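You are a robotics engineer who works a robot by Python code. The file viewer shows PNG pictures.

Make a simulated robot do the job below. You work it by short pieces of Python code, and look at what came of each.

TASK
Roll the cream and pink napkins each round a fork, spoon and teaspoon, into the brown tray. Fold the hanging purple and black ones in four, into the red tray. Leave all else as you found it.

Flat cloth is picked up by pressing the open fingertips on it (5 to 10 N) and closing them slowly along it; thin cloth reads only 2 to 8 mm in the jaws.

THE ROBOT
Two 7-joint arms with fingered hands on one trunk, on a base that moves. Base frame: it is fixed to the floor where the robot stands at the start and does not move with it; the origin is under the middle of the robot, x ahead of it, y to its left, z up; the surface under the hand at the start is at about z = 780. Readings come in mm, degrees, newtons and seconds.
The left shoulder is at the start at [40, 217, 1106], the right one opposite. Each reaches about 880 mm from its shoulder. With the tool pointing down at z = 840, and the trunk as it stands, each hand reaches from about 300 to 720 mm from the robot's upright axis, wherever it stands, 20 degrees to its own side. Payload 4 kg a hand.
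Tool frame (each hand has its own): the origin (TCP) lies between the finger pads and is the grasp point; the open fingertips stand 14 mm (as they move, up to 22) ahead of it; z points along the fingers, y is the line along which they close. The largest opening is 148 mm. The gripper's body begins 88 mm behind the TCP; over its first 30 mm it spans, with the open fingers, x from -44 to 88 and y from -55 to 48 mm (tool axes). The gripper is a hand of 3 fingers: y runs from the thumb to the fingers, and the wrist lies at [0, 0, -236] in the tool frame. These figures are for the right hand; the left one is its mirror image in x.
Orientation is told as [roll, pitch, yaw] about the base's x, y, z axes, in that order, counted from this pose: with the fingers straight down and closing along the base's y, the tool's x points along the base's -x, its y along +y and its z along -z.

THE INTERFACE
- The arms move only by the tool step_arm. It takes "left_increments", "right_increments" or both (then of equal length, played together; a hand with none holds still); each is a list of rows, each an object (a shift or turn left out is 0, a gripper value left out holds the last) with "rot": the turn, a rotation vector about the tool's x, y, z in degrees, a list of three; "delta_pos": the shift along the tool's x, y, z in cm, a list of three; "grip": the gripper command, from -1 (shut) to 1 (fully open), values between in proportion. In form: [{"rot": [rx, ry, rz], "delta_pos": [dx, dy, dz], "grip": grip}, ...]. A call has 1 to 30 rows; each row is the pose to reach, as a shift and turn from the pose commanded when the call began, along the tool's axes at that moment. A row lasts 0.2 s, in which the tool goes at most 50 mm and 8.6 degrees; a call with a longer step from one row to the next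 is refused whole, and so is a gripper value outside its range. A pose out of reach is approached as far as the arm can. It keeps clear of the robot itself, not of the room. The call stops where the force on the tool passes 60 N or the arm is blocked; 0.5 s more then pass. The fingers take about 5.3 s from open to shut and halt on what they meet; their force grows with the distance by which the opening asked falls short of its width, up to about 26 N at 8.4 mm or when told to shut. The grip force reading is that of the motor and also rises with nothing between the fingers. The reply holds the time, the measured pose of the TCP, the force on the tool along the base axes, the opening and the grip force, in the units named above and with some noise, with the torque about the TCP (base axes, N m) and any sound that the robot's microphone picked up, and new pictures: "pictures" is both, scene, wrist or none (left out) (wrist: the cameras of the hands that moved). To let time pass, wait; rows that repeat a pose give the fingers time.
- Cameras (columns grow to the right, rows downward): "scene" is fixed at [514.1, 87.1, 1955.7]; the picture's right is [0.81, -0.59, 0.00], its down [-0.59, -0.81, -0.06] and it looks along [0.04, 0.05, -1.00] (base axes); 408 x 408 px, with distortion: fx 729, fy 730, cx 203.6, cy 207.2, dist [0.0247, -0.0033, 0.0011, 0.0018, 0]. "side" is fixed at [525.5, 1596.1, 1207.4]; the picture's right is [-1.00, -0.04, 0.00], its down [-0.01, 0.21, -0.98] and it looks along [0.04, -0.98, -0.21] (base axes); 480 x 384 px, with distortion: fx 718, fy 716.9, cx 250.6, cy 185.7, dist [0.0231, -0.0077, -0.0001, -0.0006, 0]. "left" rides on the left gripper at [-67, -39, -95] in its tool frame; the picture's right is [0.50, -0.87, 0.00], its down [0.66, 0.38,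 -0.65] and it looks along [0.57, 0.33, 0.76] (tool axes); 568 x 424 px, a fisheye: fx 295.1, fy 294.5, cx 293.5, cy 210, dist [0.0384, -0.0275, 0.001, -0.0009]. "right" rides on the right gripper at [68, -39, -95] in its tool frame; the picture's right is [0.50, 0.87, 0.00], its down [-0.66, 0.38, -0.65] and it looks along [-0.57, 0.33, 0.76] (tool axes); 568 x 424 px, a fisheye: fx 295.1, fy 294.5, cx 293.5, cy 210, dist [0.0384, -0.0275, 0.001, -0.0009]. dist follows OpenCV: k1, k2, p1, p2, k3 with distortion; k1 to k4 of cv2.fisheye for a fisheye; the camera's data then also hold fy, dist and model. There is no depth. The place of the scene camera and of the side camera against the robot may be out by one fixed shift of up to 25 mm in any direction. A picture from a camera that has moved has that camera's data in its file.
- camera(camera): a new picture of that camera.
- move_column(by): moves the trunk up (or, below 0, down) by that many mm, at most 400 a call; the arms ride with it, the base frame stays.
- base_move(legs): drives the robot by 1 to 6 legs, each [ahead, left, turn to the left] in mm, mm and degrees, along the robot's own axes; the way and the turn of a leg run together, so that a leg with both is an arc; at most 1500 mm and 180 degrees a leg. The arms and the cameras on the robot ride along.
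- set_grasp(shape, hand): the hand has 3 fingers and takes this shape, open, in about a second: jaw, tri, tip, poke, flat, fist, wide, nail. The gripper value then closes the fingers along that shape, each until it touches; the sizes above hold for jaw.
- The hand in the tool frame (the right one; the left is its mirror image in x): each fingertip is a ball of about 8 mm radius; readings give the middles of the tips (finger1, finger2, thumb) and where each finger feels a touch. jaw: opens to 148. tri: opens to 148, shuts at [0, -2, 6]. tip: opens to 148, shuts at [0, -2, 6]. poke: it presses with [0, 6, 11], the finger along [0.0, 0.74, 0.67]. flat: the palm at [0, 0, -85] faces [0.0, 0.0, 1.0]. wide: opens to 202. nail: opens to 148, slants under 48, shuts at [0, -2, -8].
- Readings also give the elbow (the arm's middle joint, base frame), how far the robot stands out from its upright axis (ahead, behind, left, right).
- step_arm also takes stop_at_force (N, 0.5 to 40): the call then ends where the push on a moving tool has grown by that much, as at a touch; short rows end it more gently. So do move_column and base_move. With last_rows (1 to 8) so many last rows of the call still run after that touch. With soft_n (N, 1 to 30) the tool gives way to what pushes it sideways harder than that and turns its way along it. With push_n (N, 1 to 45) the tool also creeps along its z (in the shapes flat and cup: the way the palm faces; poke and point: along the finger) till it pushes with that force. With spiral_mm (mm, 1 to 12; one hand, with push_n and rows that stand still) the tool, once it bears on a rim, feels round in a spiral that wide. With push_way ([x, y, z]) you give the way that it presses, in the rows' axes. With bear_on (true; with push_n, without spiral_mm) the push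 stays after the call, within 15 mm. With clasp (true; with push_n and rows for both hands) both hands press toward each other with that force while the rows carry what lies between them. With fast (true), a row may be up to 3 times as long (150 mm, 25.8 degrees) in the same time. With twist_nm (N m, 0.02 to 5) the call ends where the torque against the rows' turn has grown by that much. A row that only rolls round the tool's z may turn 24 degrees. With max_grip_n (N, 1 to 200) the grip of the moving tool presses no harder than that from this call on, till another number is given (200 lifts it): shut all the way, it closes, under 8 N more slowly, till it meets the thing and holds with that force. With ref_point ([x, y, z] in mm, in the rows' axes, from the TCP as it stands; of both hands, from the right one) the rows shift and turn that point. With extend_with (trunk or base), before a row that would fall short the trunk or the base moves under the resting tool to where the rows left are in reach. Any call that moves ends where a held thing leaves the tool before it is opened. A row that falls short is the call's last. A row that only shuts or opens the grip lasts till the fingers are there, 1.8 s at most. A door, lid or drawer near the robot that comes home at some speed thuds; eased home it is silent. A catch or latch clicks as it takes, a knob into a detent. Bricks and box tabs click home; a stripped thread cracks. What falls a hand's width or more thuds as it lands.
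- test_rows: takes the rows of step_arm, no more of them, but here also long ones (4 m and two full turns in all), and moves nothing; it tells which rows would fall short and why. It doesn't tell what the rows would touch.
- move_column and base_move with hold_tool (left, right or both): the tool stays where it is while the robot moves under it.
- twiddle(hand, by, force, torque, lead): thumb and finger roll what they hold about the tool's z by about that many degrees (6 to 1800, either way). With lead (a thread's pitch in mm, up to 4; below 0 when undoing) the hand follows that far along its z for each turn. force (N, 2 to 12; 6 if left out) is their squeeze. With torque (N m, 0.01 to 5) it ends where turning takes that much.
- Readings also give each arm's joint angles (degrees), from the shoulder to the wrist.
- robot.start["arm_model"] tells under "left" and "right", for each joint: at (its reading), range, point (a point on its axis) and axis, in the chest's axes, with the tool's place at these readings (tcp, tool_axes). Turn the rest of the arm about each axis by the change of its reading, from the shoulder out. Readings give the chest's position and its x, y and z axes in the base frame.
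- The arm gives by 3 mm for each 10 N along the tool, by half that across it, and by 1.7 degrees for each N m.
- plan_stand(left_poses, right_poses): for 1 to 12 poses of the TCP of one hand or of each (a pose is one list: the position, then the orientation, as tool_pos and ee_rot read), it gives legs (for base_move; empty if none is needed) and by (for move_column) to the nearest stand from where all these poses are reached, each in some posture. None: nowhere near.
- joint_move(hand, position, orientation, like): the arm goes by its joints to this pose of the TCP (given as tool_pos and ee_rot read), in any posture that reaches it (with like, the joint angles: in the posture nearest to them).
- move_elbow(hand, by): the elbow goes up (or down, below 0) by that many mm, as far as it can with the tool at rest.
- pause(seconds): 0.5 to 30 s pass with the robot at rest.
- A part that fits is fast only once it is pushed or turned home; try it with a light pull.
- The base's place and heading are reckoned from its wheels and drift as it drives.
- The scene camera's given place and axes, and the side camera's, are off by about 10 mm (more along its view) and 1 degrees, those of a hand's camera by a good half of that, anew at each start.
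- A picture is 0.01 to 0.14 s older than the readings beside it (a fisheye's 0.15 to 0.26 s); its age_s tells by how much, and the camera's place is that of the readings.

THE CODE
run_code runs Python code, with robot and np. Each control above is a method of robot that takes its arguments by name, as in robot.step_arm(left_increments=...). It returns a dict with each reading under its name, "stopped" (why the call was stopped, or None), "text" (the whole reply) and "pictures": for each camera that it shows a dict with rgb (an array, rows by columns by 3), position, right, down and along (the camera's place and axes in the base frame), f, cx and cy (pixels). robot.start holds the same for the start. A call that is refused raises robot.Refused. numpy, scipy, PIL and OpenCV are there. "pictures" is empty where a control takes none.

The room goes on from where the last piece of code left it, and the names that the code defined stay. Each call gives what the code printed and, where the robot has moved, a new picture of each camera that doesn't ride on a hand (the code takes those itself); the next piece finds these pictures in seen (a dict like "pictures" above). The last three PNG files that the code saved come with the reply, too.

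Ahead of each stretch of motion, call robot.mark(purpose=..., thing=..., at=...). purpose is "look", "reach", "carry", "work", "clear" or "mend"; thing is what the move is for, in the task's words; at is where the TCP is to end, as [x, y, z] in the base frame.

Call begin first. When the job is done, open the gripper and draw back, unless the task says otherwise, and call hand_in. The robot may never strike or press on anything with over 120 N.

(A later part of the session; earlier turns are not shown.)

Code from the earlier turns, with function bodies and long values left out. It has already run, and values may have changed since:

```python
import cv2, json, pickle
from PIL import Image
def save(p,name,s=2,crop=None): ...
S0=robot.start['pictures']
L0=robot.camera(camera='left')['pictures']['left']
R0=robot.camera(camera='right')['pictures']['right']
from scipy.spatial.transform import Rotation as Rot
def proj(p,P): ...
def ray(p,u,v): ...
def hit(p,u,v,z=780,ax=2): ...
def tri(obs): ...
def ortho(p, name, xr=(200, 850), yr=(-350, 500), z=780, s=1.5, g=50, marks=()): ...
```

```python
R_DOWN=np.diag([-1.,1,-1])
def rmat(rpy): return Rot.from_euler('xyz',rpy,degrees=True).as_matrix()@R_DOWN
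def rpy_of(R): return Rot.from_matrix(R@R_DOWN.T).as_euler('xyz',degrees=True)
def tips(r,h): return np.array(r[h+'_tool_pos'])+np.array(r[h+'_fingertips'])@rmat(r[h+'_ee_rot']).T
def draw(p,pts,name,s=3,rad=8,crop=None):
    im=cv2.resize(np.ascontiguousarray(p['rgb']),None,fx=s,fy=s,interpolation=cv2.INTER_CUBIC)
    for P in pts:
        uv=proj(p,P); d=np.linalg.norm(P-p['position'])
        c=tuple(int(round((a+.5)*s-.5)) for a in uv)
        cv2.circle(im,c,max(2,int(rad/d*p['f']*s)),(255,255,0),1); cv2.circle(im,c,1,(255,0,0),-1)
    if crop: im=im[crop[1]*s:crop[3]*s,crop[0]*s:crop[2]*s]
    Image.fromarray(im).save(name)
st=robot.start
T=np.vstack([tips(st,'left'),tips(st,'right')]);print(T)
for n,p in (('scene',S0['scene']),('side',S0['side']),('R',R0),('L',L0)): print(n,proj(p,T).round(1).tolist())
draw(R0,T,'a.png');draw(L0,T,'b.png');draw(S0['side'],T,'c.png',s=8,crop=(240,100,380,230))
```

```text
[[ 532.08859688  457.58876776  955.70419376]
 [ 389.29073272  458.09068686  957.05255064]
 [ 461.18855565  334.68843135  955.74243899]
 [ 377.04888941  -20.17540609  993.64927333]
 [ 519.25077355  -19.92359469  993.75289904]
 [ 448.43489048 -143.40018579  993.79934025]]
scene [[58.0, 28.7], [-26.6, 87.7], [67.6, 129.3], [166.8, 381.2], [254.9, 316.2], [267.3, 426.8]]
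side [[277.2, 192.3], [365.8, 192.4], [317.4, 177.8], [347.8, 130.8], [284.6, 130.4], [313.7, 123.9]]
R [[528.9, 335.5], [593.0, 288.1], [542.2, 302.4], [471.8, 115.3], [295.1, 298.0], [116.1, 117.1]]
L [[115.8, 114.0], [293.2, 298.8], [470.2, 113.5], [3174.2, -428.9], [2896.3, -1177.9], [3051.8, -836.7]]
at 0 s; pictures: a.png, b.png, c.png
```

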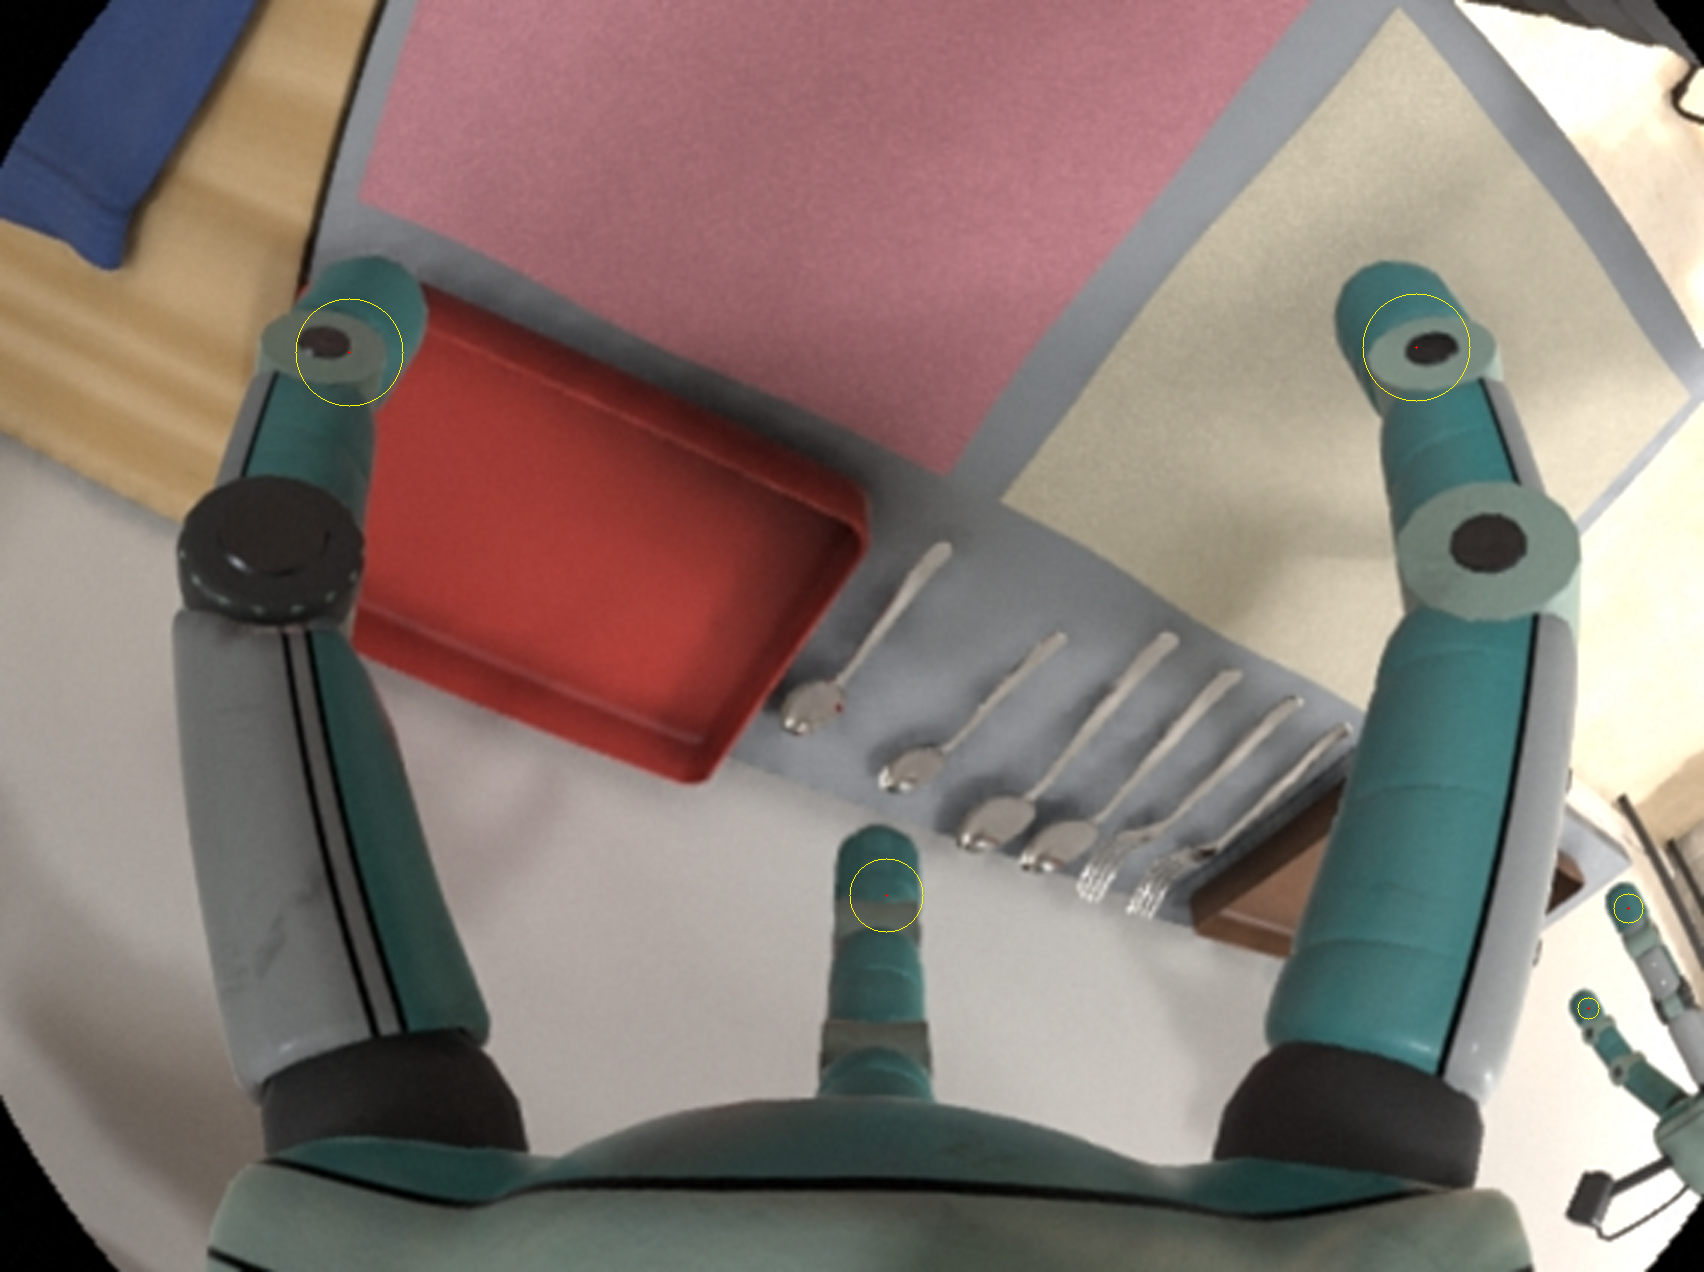

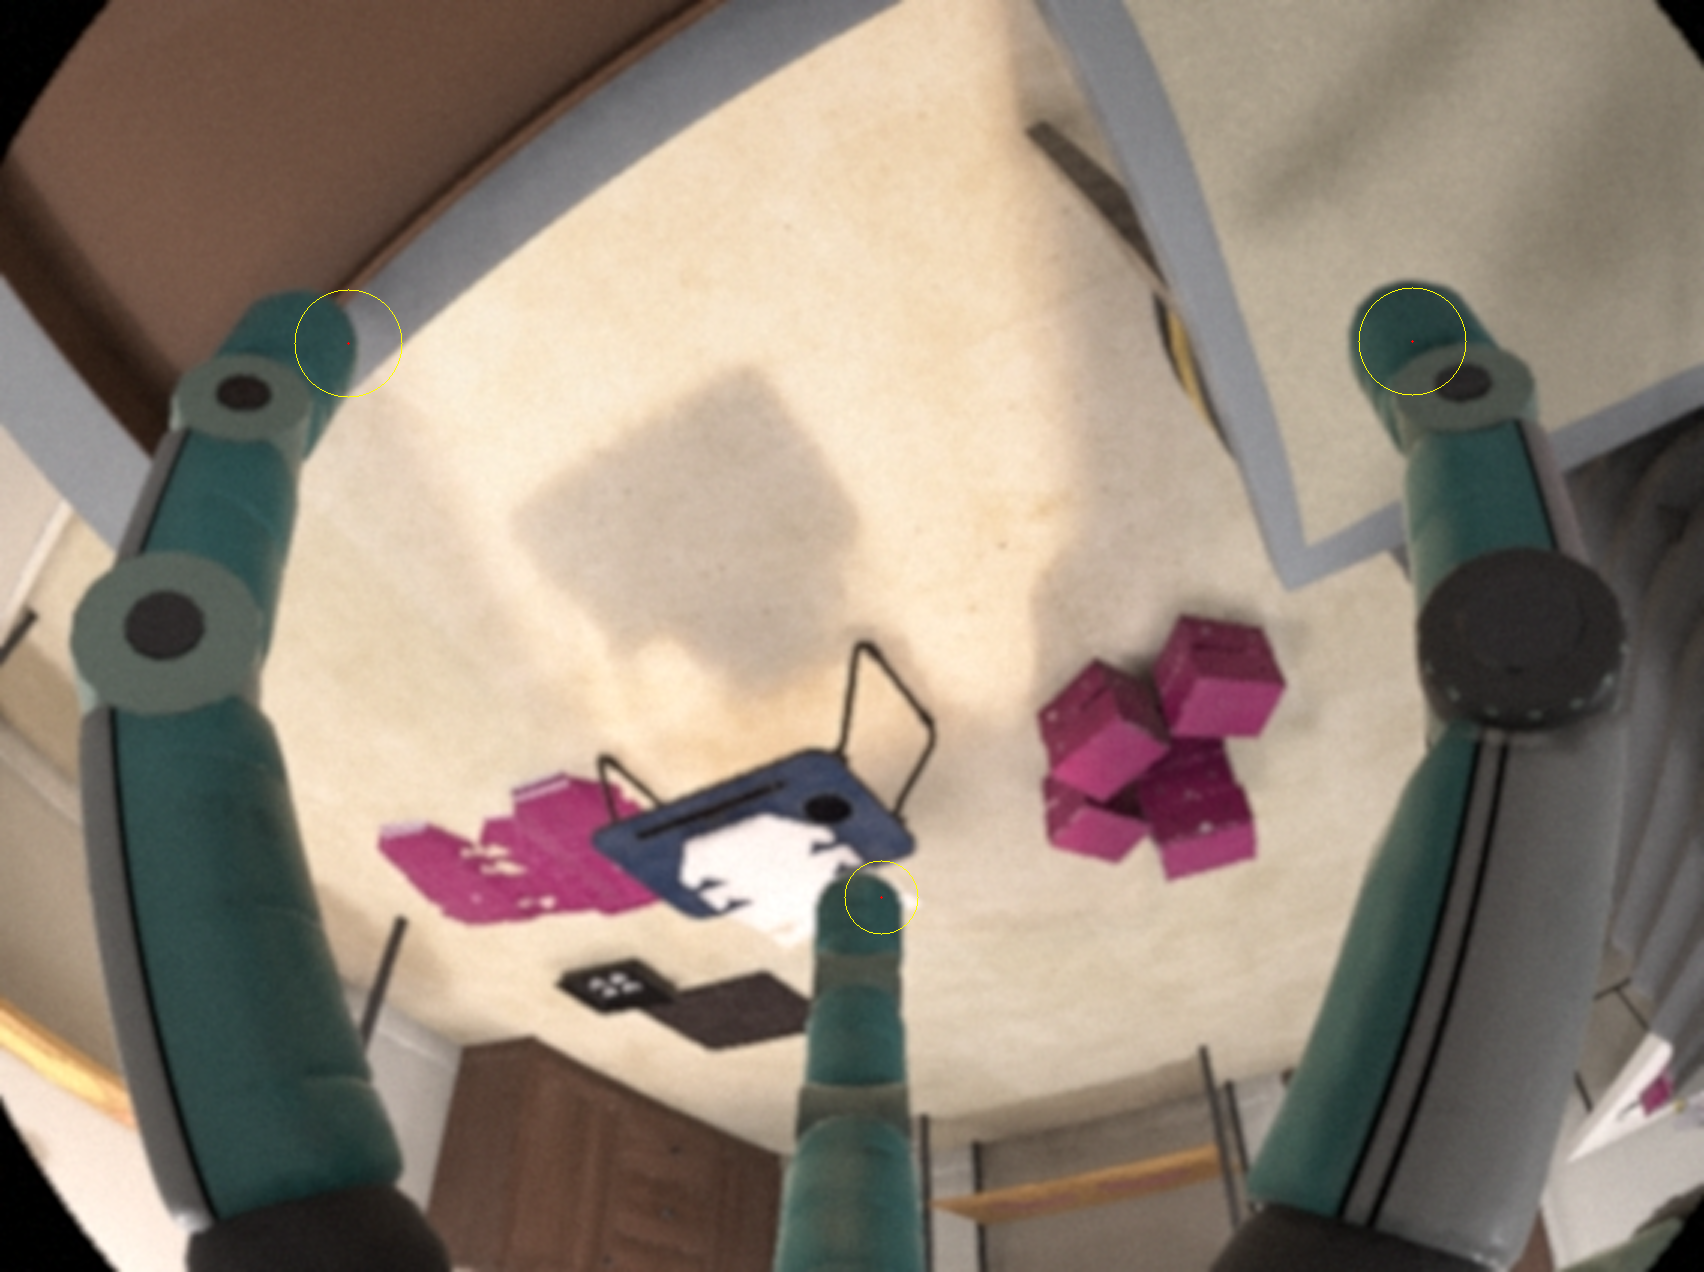

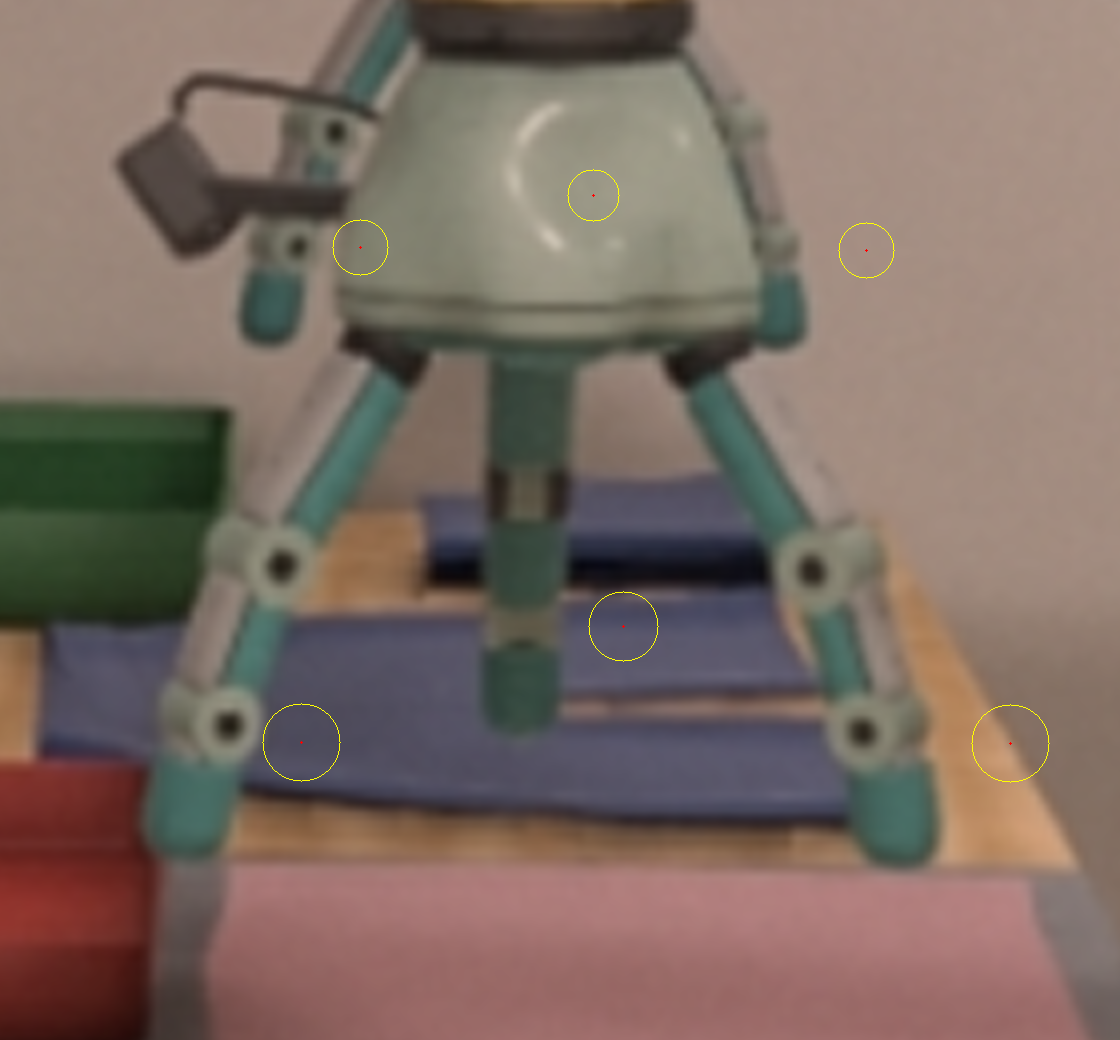

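```python
from scipy.optimize import least_squares
CORR={k:np.zeros(6) for k in ('scene','side','left','right')}
def corrected(p,c):
    M=np.array([p['right'],p['down'],p['along']],float)
    U,_,Vt=np.linalg.svd(M);M=U@Vt
    q=dict(p);q['position']=np.array(p['position'])+c[:3]@M
    M2=Rot.from_rotvec(np.radians(c[3:])).as_matrix()@M
    q['right'],q['down'],q['along']=M2
    return q
def px(u,v,s,o=(0,0)): return ((u+.5)/s-.5+o[0],(v+.5)/s-.5+o[1])
KN=[] # (cam,pic,P,uv,sigma)
for i,uv in ((5,(367,316)),(3,(1396,321)),(4,(877.5,865)),(0,(1624,901)),(2,(1584,1004))): KN.append(('right',R0,T[i],px(*uv,3),1.5 if i>2 else .8))
for i,uv in ((0,(296,351)),(1,(859,914)),(2,(1410,340))): KN.append(('left',L0,T[i],px(*uv,3),1.5))
for i,uv in ((0,(189,817)),(1,(896,822)),(2,(520,699)),(3,(778,318)),(4,(270,315))): KN.append(('side',S0['side'],T[i],px(*uv,8,(240,100)),.6))
for i,uv in ((2,(234,336)),(0,(205,30)),(3,(535,1073)),(4,(797,880))): KN.append(('scene',S0['scene'],T[i],px(*uv,3),.8))
FE={} # name -> list (cam,pic,uv), on the table plane
def fe(n,cam,pic,u,v,s=3,o=(0,0)): FE.setdefault(n,[]).append((cam,pic,px(u,v,s,o)))
for n,uv in dict(cFL=(420,336),cNL=(28,612),cNR=(318,1017),cFR=(710,736),pFL=(742,773),pNL=(352,1056),pFR=(1036,1180)).items(): fe(n,'scene',S0['scene'],*uv)
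for n,uv in dict(cFR=(1001,499),cNR=(1401,8),cNL=(1690,395),pFL=(946,477),pFR=(358,200)).items(): fe(n,'right',R0,*uv)
fe('cNL','left',L0,1305,547)
for n,uv in dict(cFL=(790,831),cNL=(1211,839),cFR=(803,714),cNR=(1153,719),pFL=(800,707),pNL=(1146,712),pFR=(805,625),pNR=(1107,629)).items(): fe(n,'side',S0['side'],*uv)
def bundle(zt=780,zs=5,verbose=True):
    global CORR,FP,ZT
    cams=list(CORR);names=list(FE)
    x0=np.concatenate([CORR[c] for c in cams]+[[zt]]+[hit(corrected(FE[n][0][1],CORR[FE[n][0][0]]),*FE[n][0][2])[:2] for n in names])
    def res(x,show=False):
        C={c:x[6*i:6*i+6] for i,c in enumerate(cams)};z=x[24];r=[]
        for c in cams: r+=list(C[c][:3]/(20 if c in('scene','side') else 4))+list(C[c][3:]/(0.8 if c in('scene','side') else .5))
        r.append((z-zt)/zs)
        for c,p,P,uv,sg in KN:
            e=proj(corrected(p,C[c]),P)-uv;r+=list(e/sg)
            if show: print(c,np.round(P),e.round(1))
        for i,n in enumerate(names):
            P=np.array([x[25+2*i],x[26+2*i],z])
            for c,p,uv in FE[n]:
                e=proj(corrected(p,C[c]),P)-uv;r+=list(e/.7)
                if show: print(n,c,P.round(1),e.round(1))
        return np.array(r)
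    s=least_squares(res,x0,loss='soft_l1')
    if verbose: res(s.x,True)
    CORR={c:s.x[6*i:6*i+6] for i,c in enumerate(cams)};ZT=s.x[24]
    FP={n:s.x[25+2*i:27+2*i] for i,n in enumerate(names)}
    print({c:v.round(2).tolist() for c,v in CORR.items()},ZT)
bundle()
def C(p,cam): return corrected(p,CORR[cam])
ortho(C(S0['scene'],'scene'),'o1.png',xr=(500,780),yr=(-20,370),s=3.5,g=20,z=785);ortho(C(R0,'right'),'o2.png',xr=(500,780),yr=(-20,370),s=3.5,g=20,z=785)
save(S0['side'],'side.png',10,(140,210,290,290))
```

```text
right [ 448. -143.  994.] [-1.5  1.3]
right [377. -20. 994.] [ 0.5 -0.3]
right [519. -20. 994.] [ 1.1 -0.3]
right [532. 458. 956.] [-14.4  32.3]
right [461. 335. 956.] [ 12.  -35.8]
left [532. 458. 956.] [ 0.3 -0.4]
left [389. 458. 957.] [-0.   0.4]
left [461. 335. 956.] [-0.4  0.2]
side [532. 458. 956.] [0.  0.1]
side [389. 458. 957.] [-0.  -0.3]
side [461. 335. 956.] [-0.2  0.1]
side [377. -20. 994.] [-0.2  0.3]
side [519. -20. 994.] [0.3 0.2]
scene [461. 335. 956.] [ 0.5 -1.4]
scene [532. 458. 956.] [-0.3  0.7]
scene [377. -20. 994.] [0.6 0.1]
scene [519. -20. 994.] [-0.5  0.2]
cFL scene [534.5 316.6 780.5] [ 0.1 -0.1]
cFL side [534.5 316.6 780.5] [ 0.1 -0. ]
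cNL scene [273.9 321.  780.5] [0.1 0.1]
cNL right [273.9 321.  780.5] [-0.2  0.5]
cNL left [273.9 321.  780.5] [ 0.1 -0.1]
cNL side [273.9 321.  780.5] [0.9 0.2]
cNR scene [272.5  51.9 780.5] [-0.4 -0.2]
cNR right [272.5  51.9 780.5] [-0.5 -0.1]
cNR side [272.5  51.9 780.5] [0.2 0.5]
cFR scene [532.2  47.3 780.5] [-0.1  0.2]
cFR right [532.2  47.3 780.5] [ 0.1 -0. ]
cFR side [532.2  47.3 780.5] [-0.5  0.1]
pFL scene [534.7  21.  780.5] [0.1 0. ]
pFL right [534.7  21.  780.5] [ 0.2 -0.2]
pFL side [534.7  21.  780.5] [-0.4 -0.7]
pNL scene [274.9  23.8 780.5] [-0.3  0. ]
pNL side [274.9  23.8 780.5] [-0.4 -0.6]
pFR scene [ 532.7 -246.   780.5] [ 0.4 -0.1]
pFR right [ 532.7 -246.   780.5] [ 0.2 -0. ]
pFR side [ 532.7 -246.   780.5] [ 0.5 -0.2]
pNR side [ 271.1 -240.7  780.5] [ 0. -0.]
{'scene': [-8.51, 11.16, -11.83, 0.99, 0.29, -0.38], 'side': [17.0, -5.62, -2.15, -0.48, -0.27, 0.06], 'left': [3.47, -2.04, 5.69, -0.03, -0.36, -0.11], 'right': [0.54, 4.52, -3.38, 0.41, -0.1, 0.33]} 780.5158713156608
at 0 s; pictures: o1.png, o2.png, side.png
```

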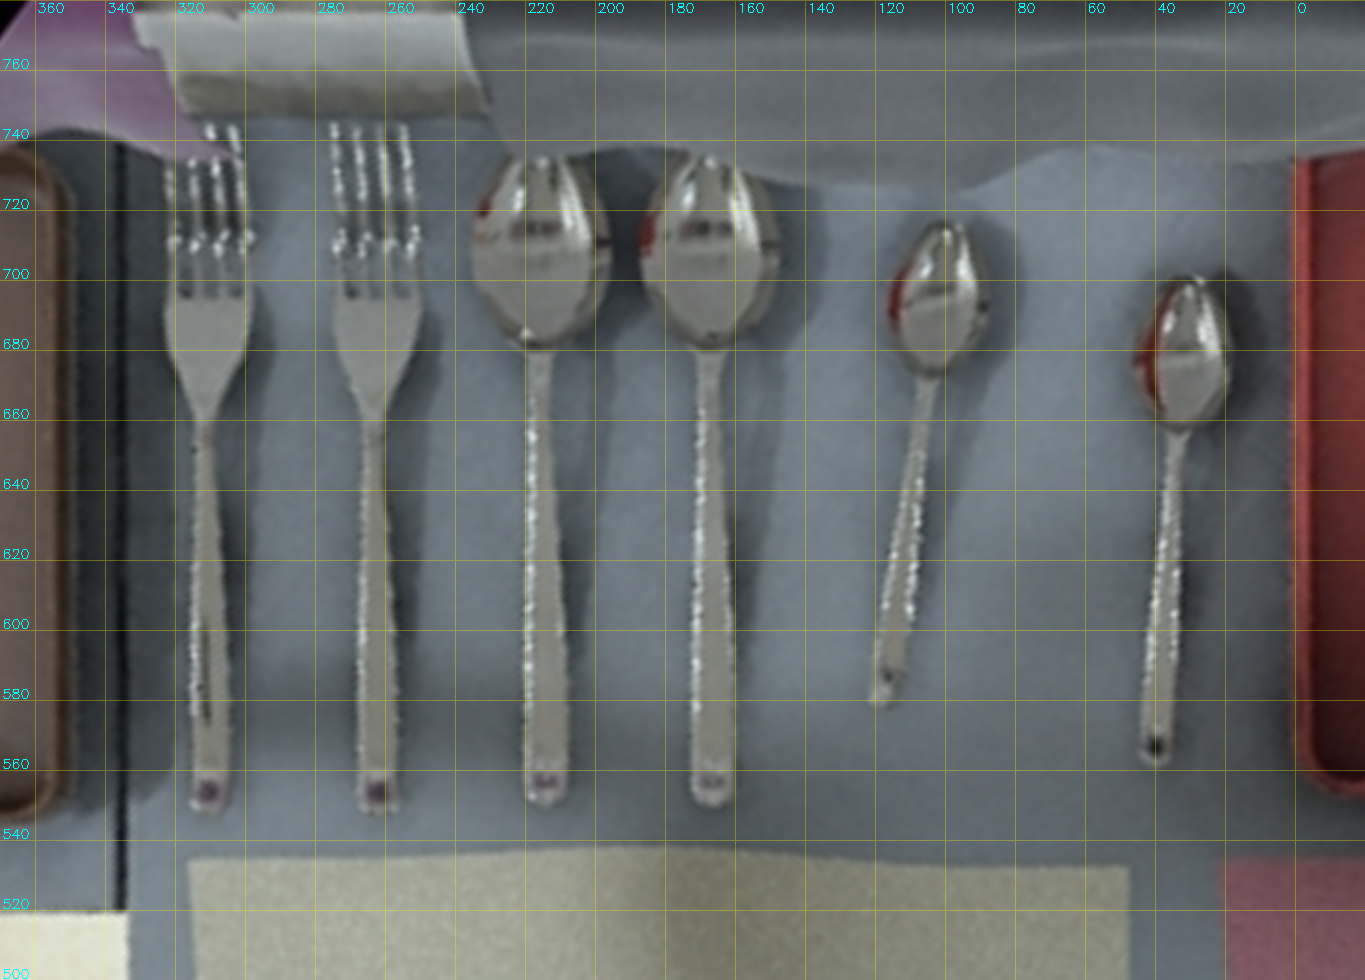

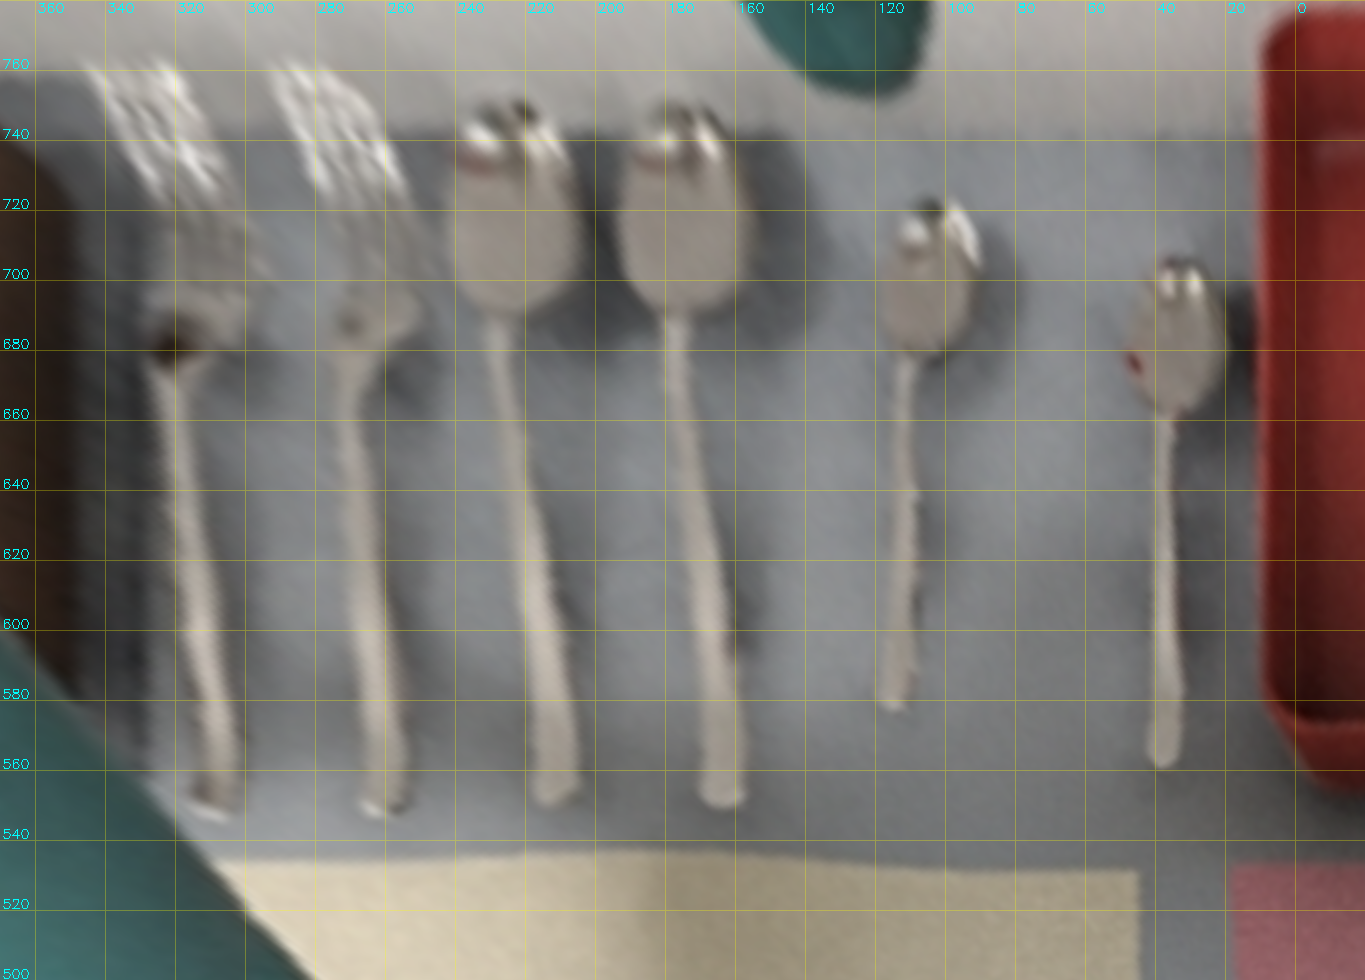

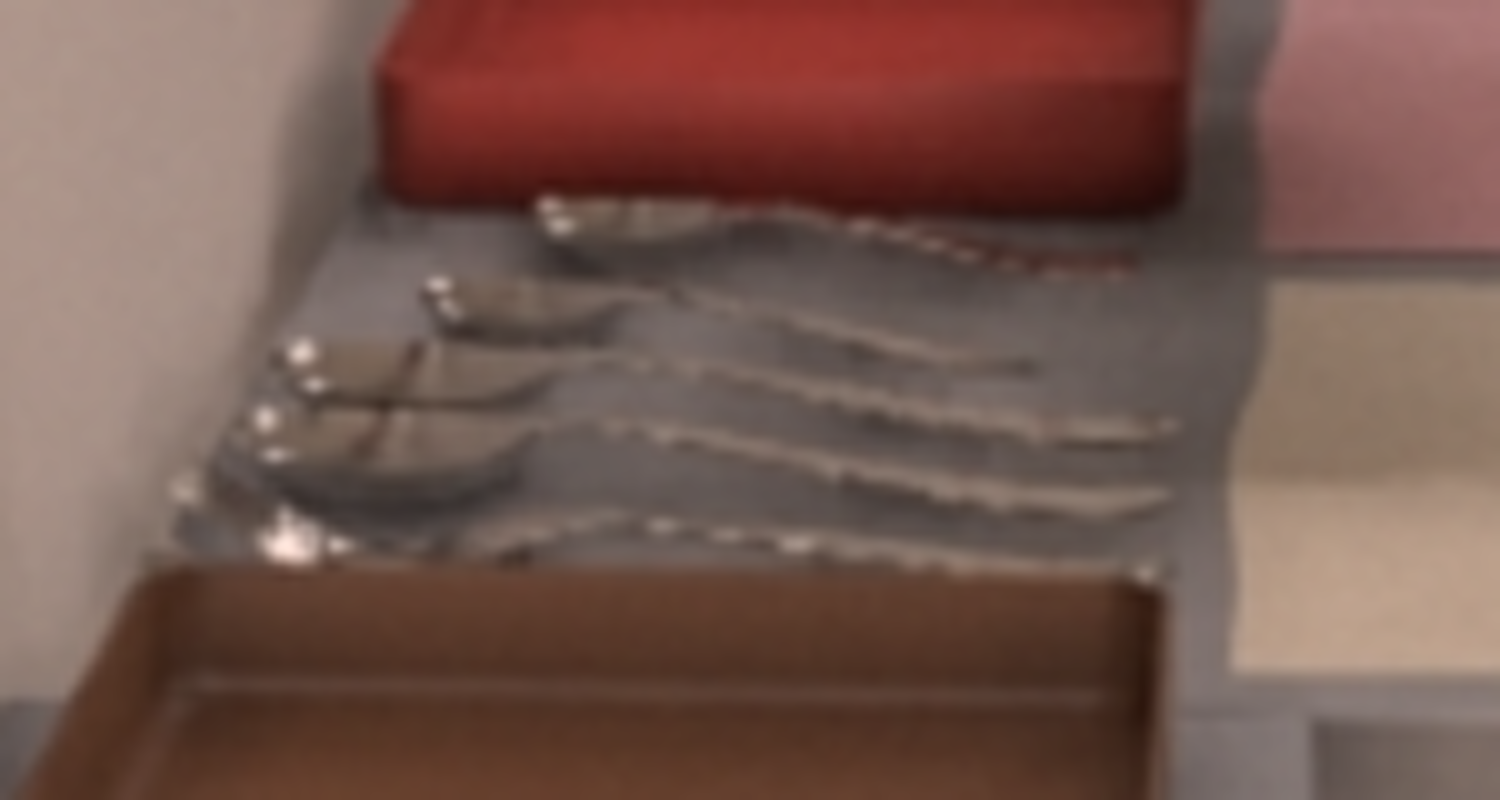

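```python
KN[3]=('right',R0,T[2],px(1624,901,3),.8);KN[4]=('right',R0,T[0],px(1584,1004,3),.8)
bundle(verbose=False);print(FP)
sc=C(S0['scene'],'scene');sd=C(S0['side'],'side');rc=C(R0,'right');lc=C(L0,'left')
print(sc['position'],sd['position'])
# brown tray from side
for n,uv,z in (('bot near-cam front',(750,1078),780),('bot near-cam back',(355,1075),780)): print(n,hit(sd,*px(*uv,3),z))
Y=hit(sd,*px(750,1078,3))[1]
print(hit(sd,*px(750,1030,3),Y,1))
for uv in ((770,803),(470,800),(752,1028),(350,1020)): print(hit(sd,*px(*uv,3),808))
print('red',[hit(sd,*px(*uv,3),780).round() for uv in ((775,692),(537,690))],hit(sd,*px(778,652,3),0,1))
# rail
print('black edge, top',tri([(sc,*px(880,178,3)),(sd,*px(890,10,8,(90,0)))]))
print('black front bottom corner',tri([(sc,*px(822,245,3)),(sd,*px(895,530,8,(90,0)))]))
print('purple front bottom right corner',tri([(sc,*px(728,128,3)),(sd,*px(870,490,8,(90,0)))]))
for uv in ((730,562),(570,525),(625,0),(150,105),(985,478),(1005,455),(1080,450),(1140,430),(1190,415)):
    print(uv,[hit(sd,*px(*uv,8,(90,0)),x,0).round() for x in (630,645,660)])
ortho(sc,'o1.png',xr=(550,760),yr=(-150,300),s=3,g=20,z=1290)
ortho(sc,'o2.png',xr=(550,760),yr=(-150,300),s=3,g=20,z=1180)
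ortho(lc,'o3.png',xr=(200,800),yr=(150,800),s=1.5,g=50,z=808)
```

```text
{'scene': [-10.77, 6.1, -12.66, 1.28, 0.16, -0.38], 'side': [16.32, -6.45, -4.79, -0.44, -0.3, 0.07], 'left': [3.25, -1.85, 5.69, -0.14, -0.45, -0.09], 'right': [1.05, 5.38, -3.09, 0.06, 0.09, 0.43]} 779.5066280937576
{'cFL': array([534.42404659, 315.80579155]), 'cNL': array([273.54513873, 320.14598468]), 'cNR': array([271.82312809,  51.10283869]), 'cFR': array([531.84435849,  46.08239105]), 'pFL': array([534.40748029,  19.86428212]), 'pNL': array([274.2129149 ,  22.68031681]), 'pFR': array([ 532.69269469, -248.02595839]), 'pNR': array([ 270.29921179, -242.48188617])}
[ 501.35714139   87.86899906 1967.9644656 ] [ 509.0445718  1598.7391961  1214.69915767]
bot near-cam front [545.44459944 670.59321804 780.        ]
bot near-cam back [728.30277055 674.85198324 780.        ]
[545.49694724 670.59321804 803.68354398]
[546.35186521 347.50989103 808.        ]
[729.00108033 349.70210642 808.        ]
[544.29089615 678.10102899 808.        ]
[729.26095438 676.80201528 808.        ]
red [array([554., -16., 780.]), array([738., -13., 780.])] [551.06045079   0.         815.85730221]
black edge, top (array([ 662.98308273,  172.51925516, 1288.34486747]), [2.305175833203436, 2.305175833203458])
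black front bottom corner (array([ 661.64081299,  180.83988123, 1164.60748115]), [1.4877456745939963, 1.4877456745941848])
purple front bottom right corner (array([ 659.57600887,  234.81660858, 1175.33118587]), [0.6286132381122972, 0.628613238112404])
(730, 562) [array([ 630.,  704., 1178.]), array([ 645.,  593., 1173.]), array([ 660.,  482., 1169.])]
(570, 525) [array([ 630.,  856., 1189.]), array([ 645.,  764., 1186.]), array([ 660.,  672., 1182.])]
(625, 0) [array([ 630.,  799., 1257.]), array([ 645.,  700., 1262.]), array([ 660.,  601., 1267.])]
(150, 105) [array([ 630., 1080., 1233.]), array([ 645., 1015., 1235.]), array([ 660.,  951., 1238.])]
(985, 478) [array([ 630.,  269., 1179.]), array([ 645.,  104., 1175.]), array([ 660.,  -61., 1170.])]
(1005, 455) [array([ 630.,  216., 1183.]), array([ 645.,   45., 1179.]), array([ 660., -127., 1175.])]
(1080, 450) [array([ 630.,  -23., 1179.]), array([ 645., -224., 1175.]), array([ 660., -425., 1170.])]
(1140, 430) [array([ 630., -283., 1180.]), array([ 645., -517., 1176.]), array([ 660., -750., 1171.])]
(1190, 415) [array([ 630., -574., 1180.]), array([ 645., -843., 1176.]), array([  660., -1113.,  1172.])]
at 0 s; pictures: o1.png, o2.png, o3.png
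```

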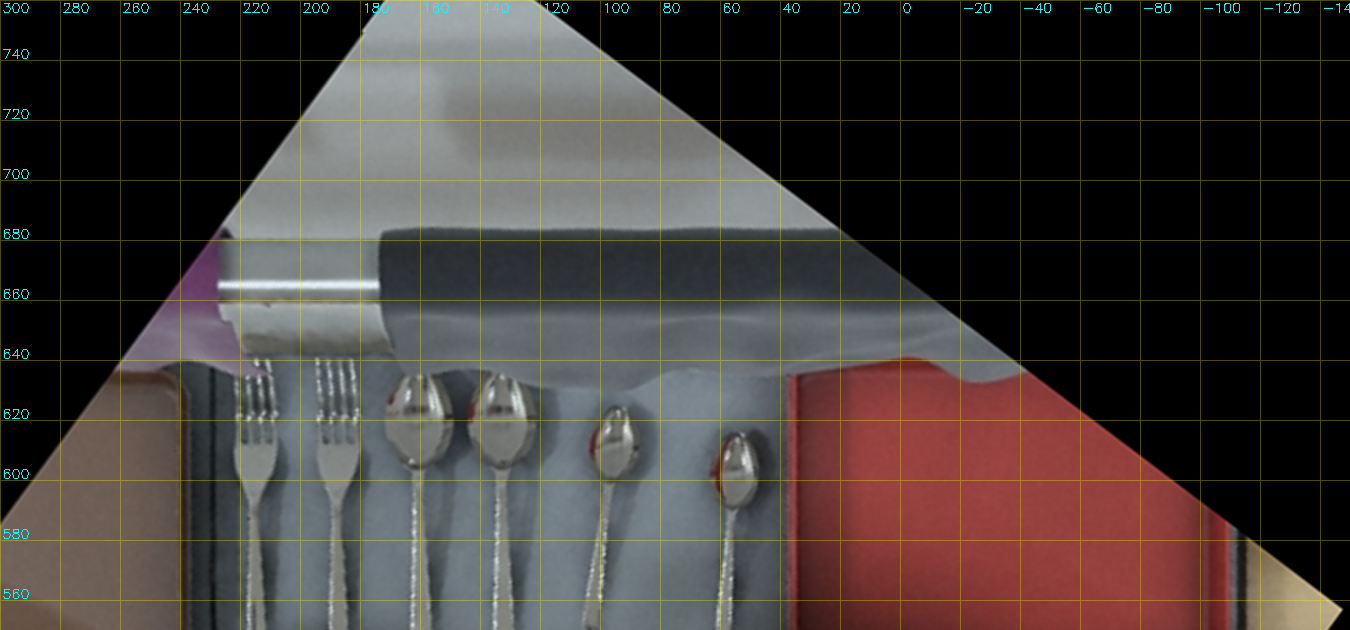

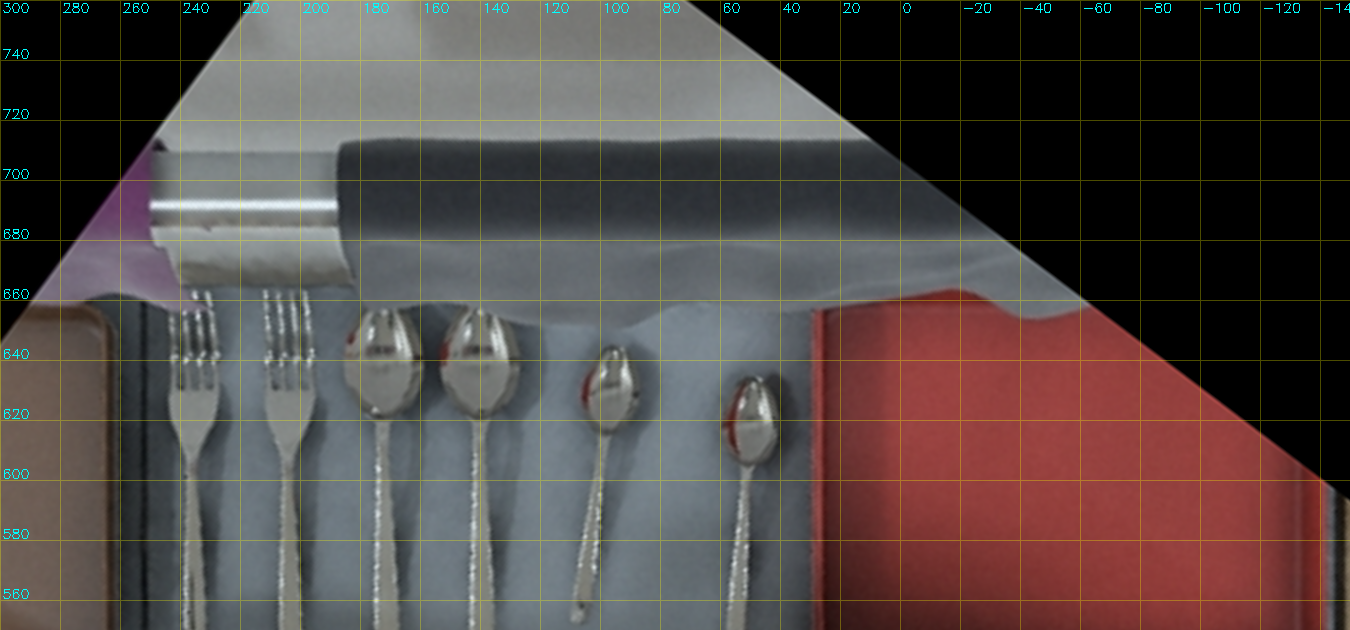

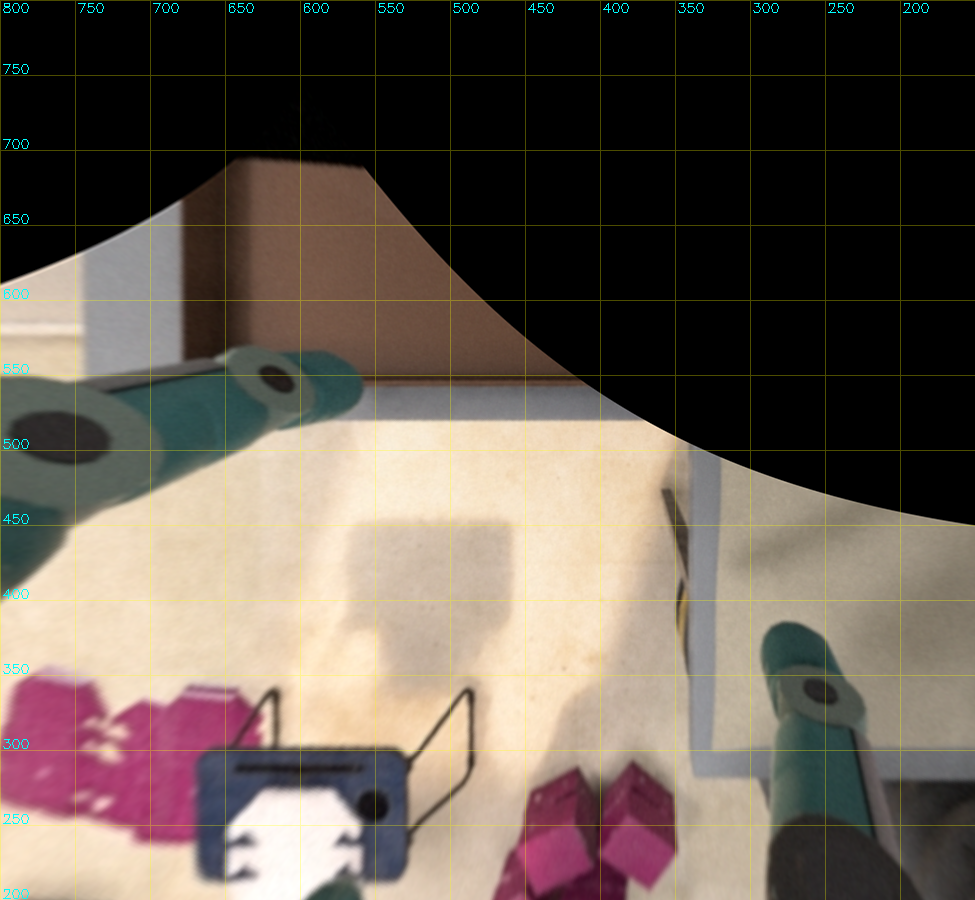

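```python
for n,y,pts in (('spoon',216,((265,415),(400,465),(540,428),(590,425),(700,438),(800,462),(900,485),(1000,500),(1080,505),(1165,495))),('fork',263,((185,490),(295,545),(400,555),(520,535),(610,517),(660,525),(795,545),(900,558),(1000,570),(1145,573))),('tea',108,((435,285),(620,295),(680,295),(780,318),(860,342),(940,360),(1030,366)))):
    print(n,[hit(sd,*px(*uv,10,(140,210)),y,1)[[0,2]].round().tolist() for uv in pts])
ortho(sc,'o1.png',xr=(520,760),yr=(0,340),s=4,g=10,z=790)
ortho(lc,'o2.png',xr=(-900,900),yr=(-100,1700),s=.5,g=100,z=0)
for uv in ((1155,900),(1205,900),(1055,900),(1092,900),(1248,870)): print(uv,[hit(sd,*px(*uv,3),y,1).round().tolist() for y in (320,-230)])
for xy in ((640,311),(640,36),(433,-112),(433,183)):
    print(xy,robot.plan_stand(left_poses=[[*xy,794,0,0,180 if xy[0]>600 else 90]])['text'])
```

```text
spoon [[732.0, 797.0], [705.0, 787.0], [677.0, 795.0], [667.0, 796.0], [644.0, 793.0], [624.0, 789.0], [604.0, 784.0], [584.0, 781.0], [568.0, 780.0], [551.0, 783.0]]
fork [[741.0, 796.0], [719.0, 785.0], [699.0, 783.0], [675.0, 787.0], [658.0, 791.0], [648.0, 790.0], [621.0, 786.0], [601.0, 784.0], [582.0, 782.0], [553.0, 781.0]]
tea [[712.0, 794.0], [672.0, 792.0], [659.0, 792.0], [637.0, 788.0], [620.0, 782.0], [603.0, 779.0], [583.0, 778.0]]
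(1155, 900) [[308.0, 320.0, 740.0], [221.0, -230.0, 535.0]]
(1205, 900) [[277.0, 320.0, 740.0], [177.0, -230.0, 536.0]]
(1055, 900) [[369.0, 320.0, 739.0], [309.0, -230.0, 534.0]]
(1092, 900) [[347.0, 320.0, 739.0], [277.0, -230.0, 534.0]]
(1248, 870) [[251.0, 320.0, 760.0], [141.0, -230.0, 565.0]]
(640, 311) legs: [[0.0, 0.0, -30.0]]
by: -100.0
(640, 36) legs: [[0.0, 0.0, -30.0]]
by: -100.0
(433, -112) legs: [[0.0, 0.0, -15.0]]
by: 0.0
(433, 183) legs: []
by: 0.0
at 0 s; pictures: scene, side, o1.png, o2.png
```

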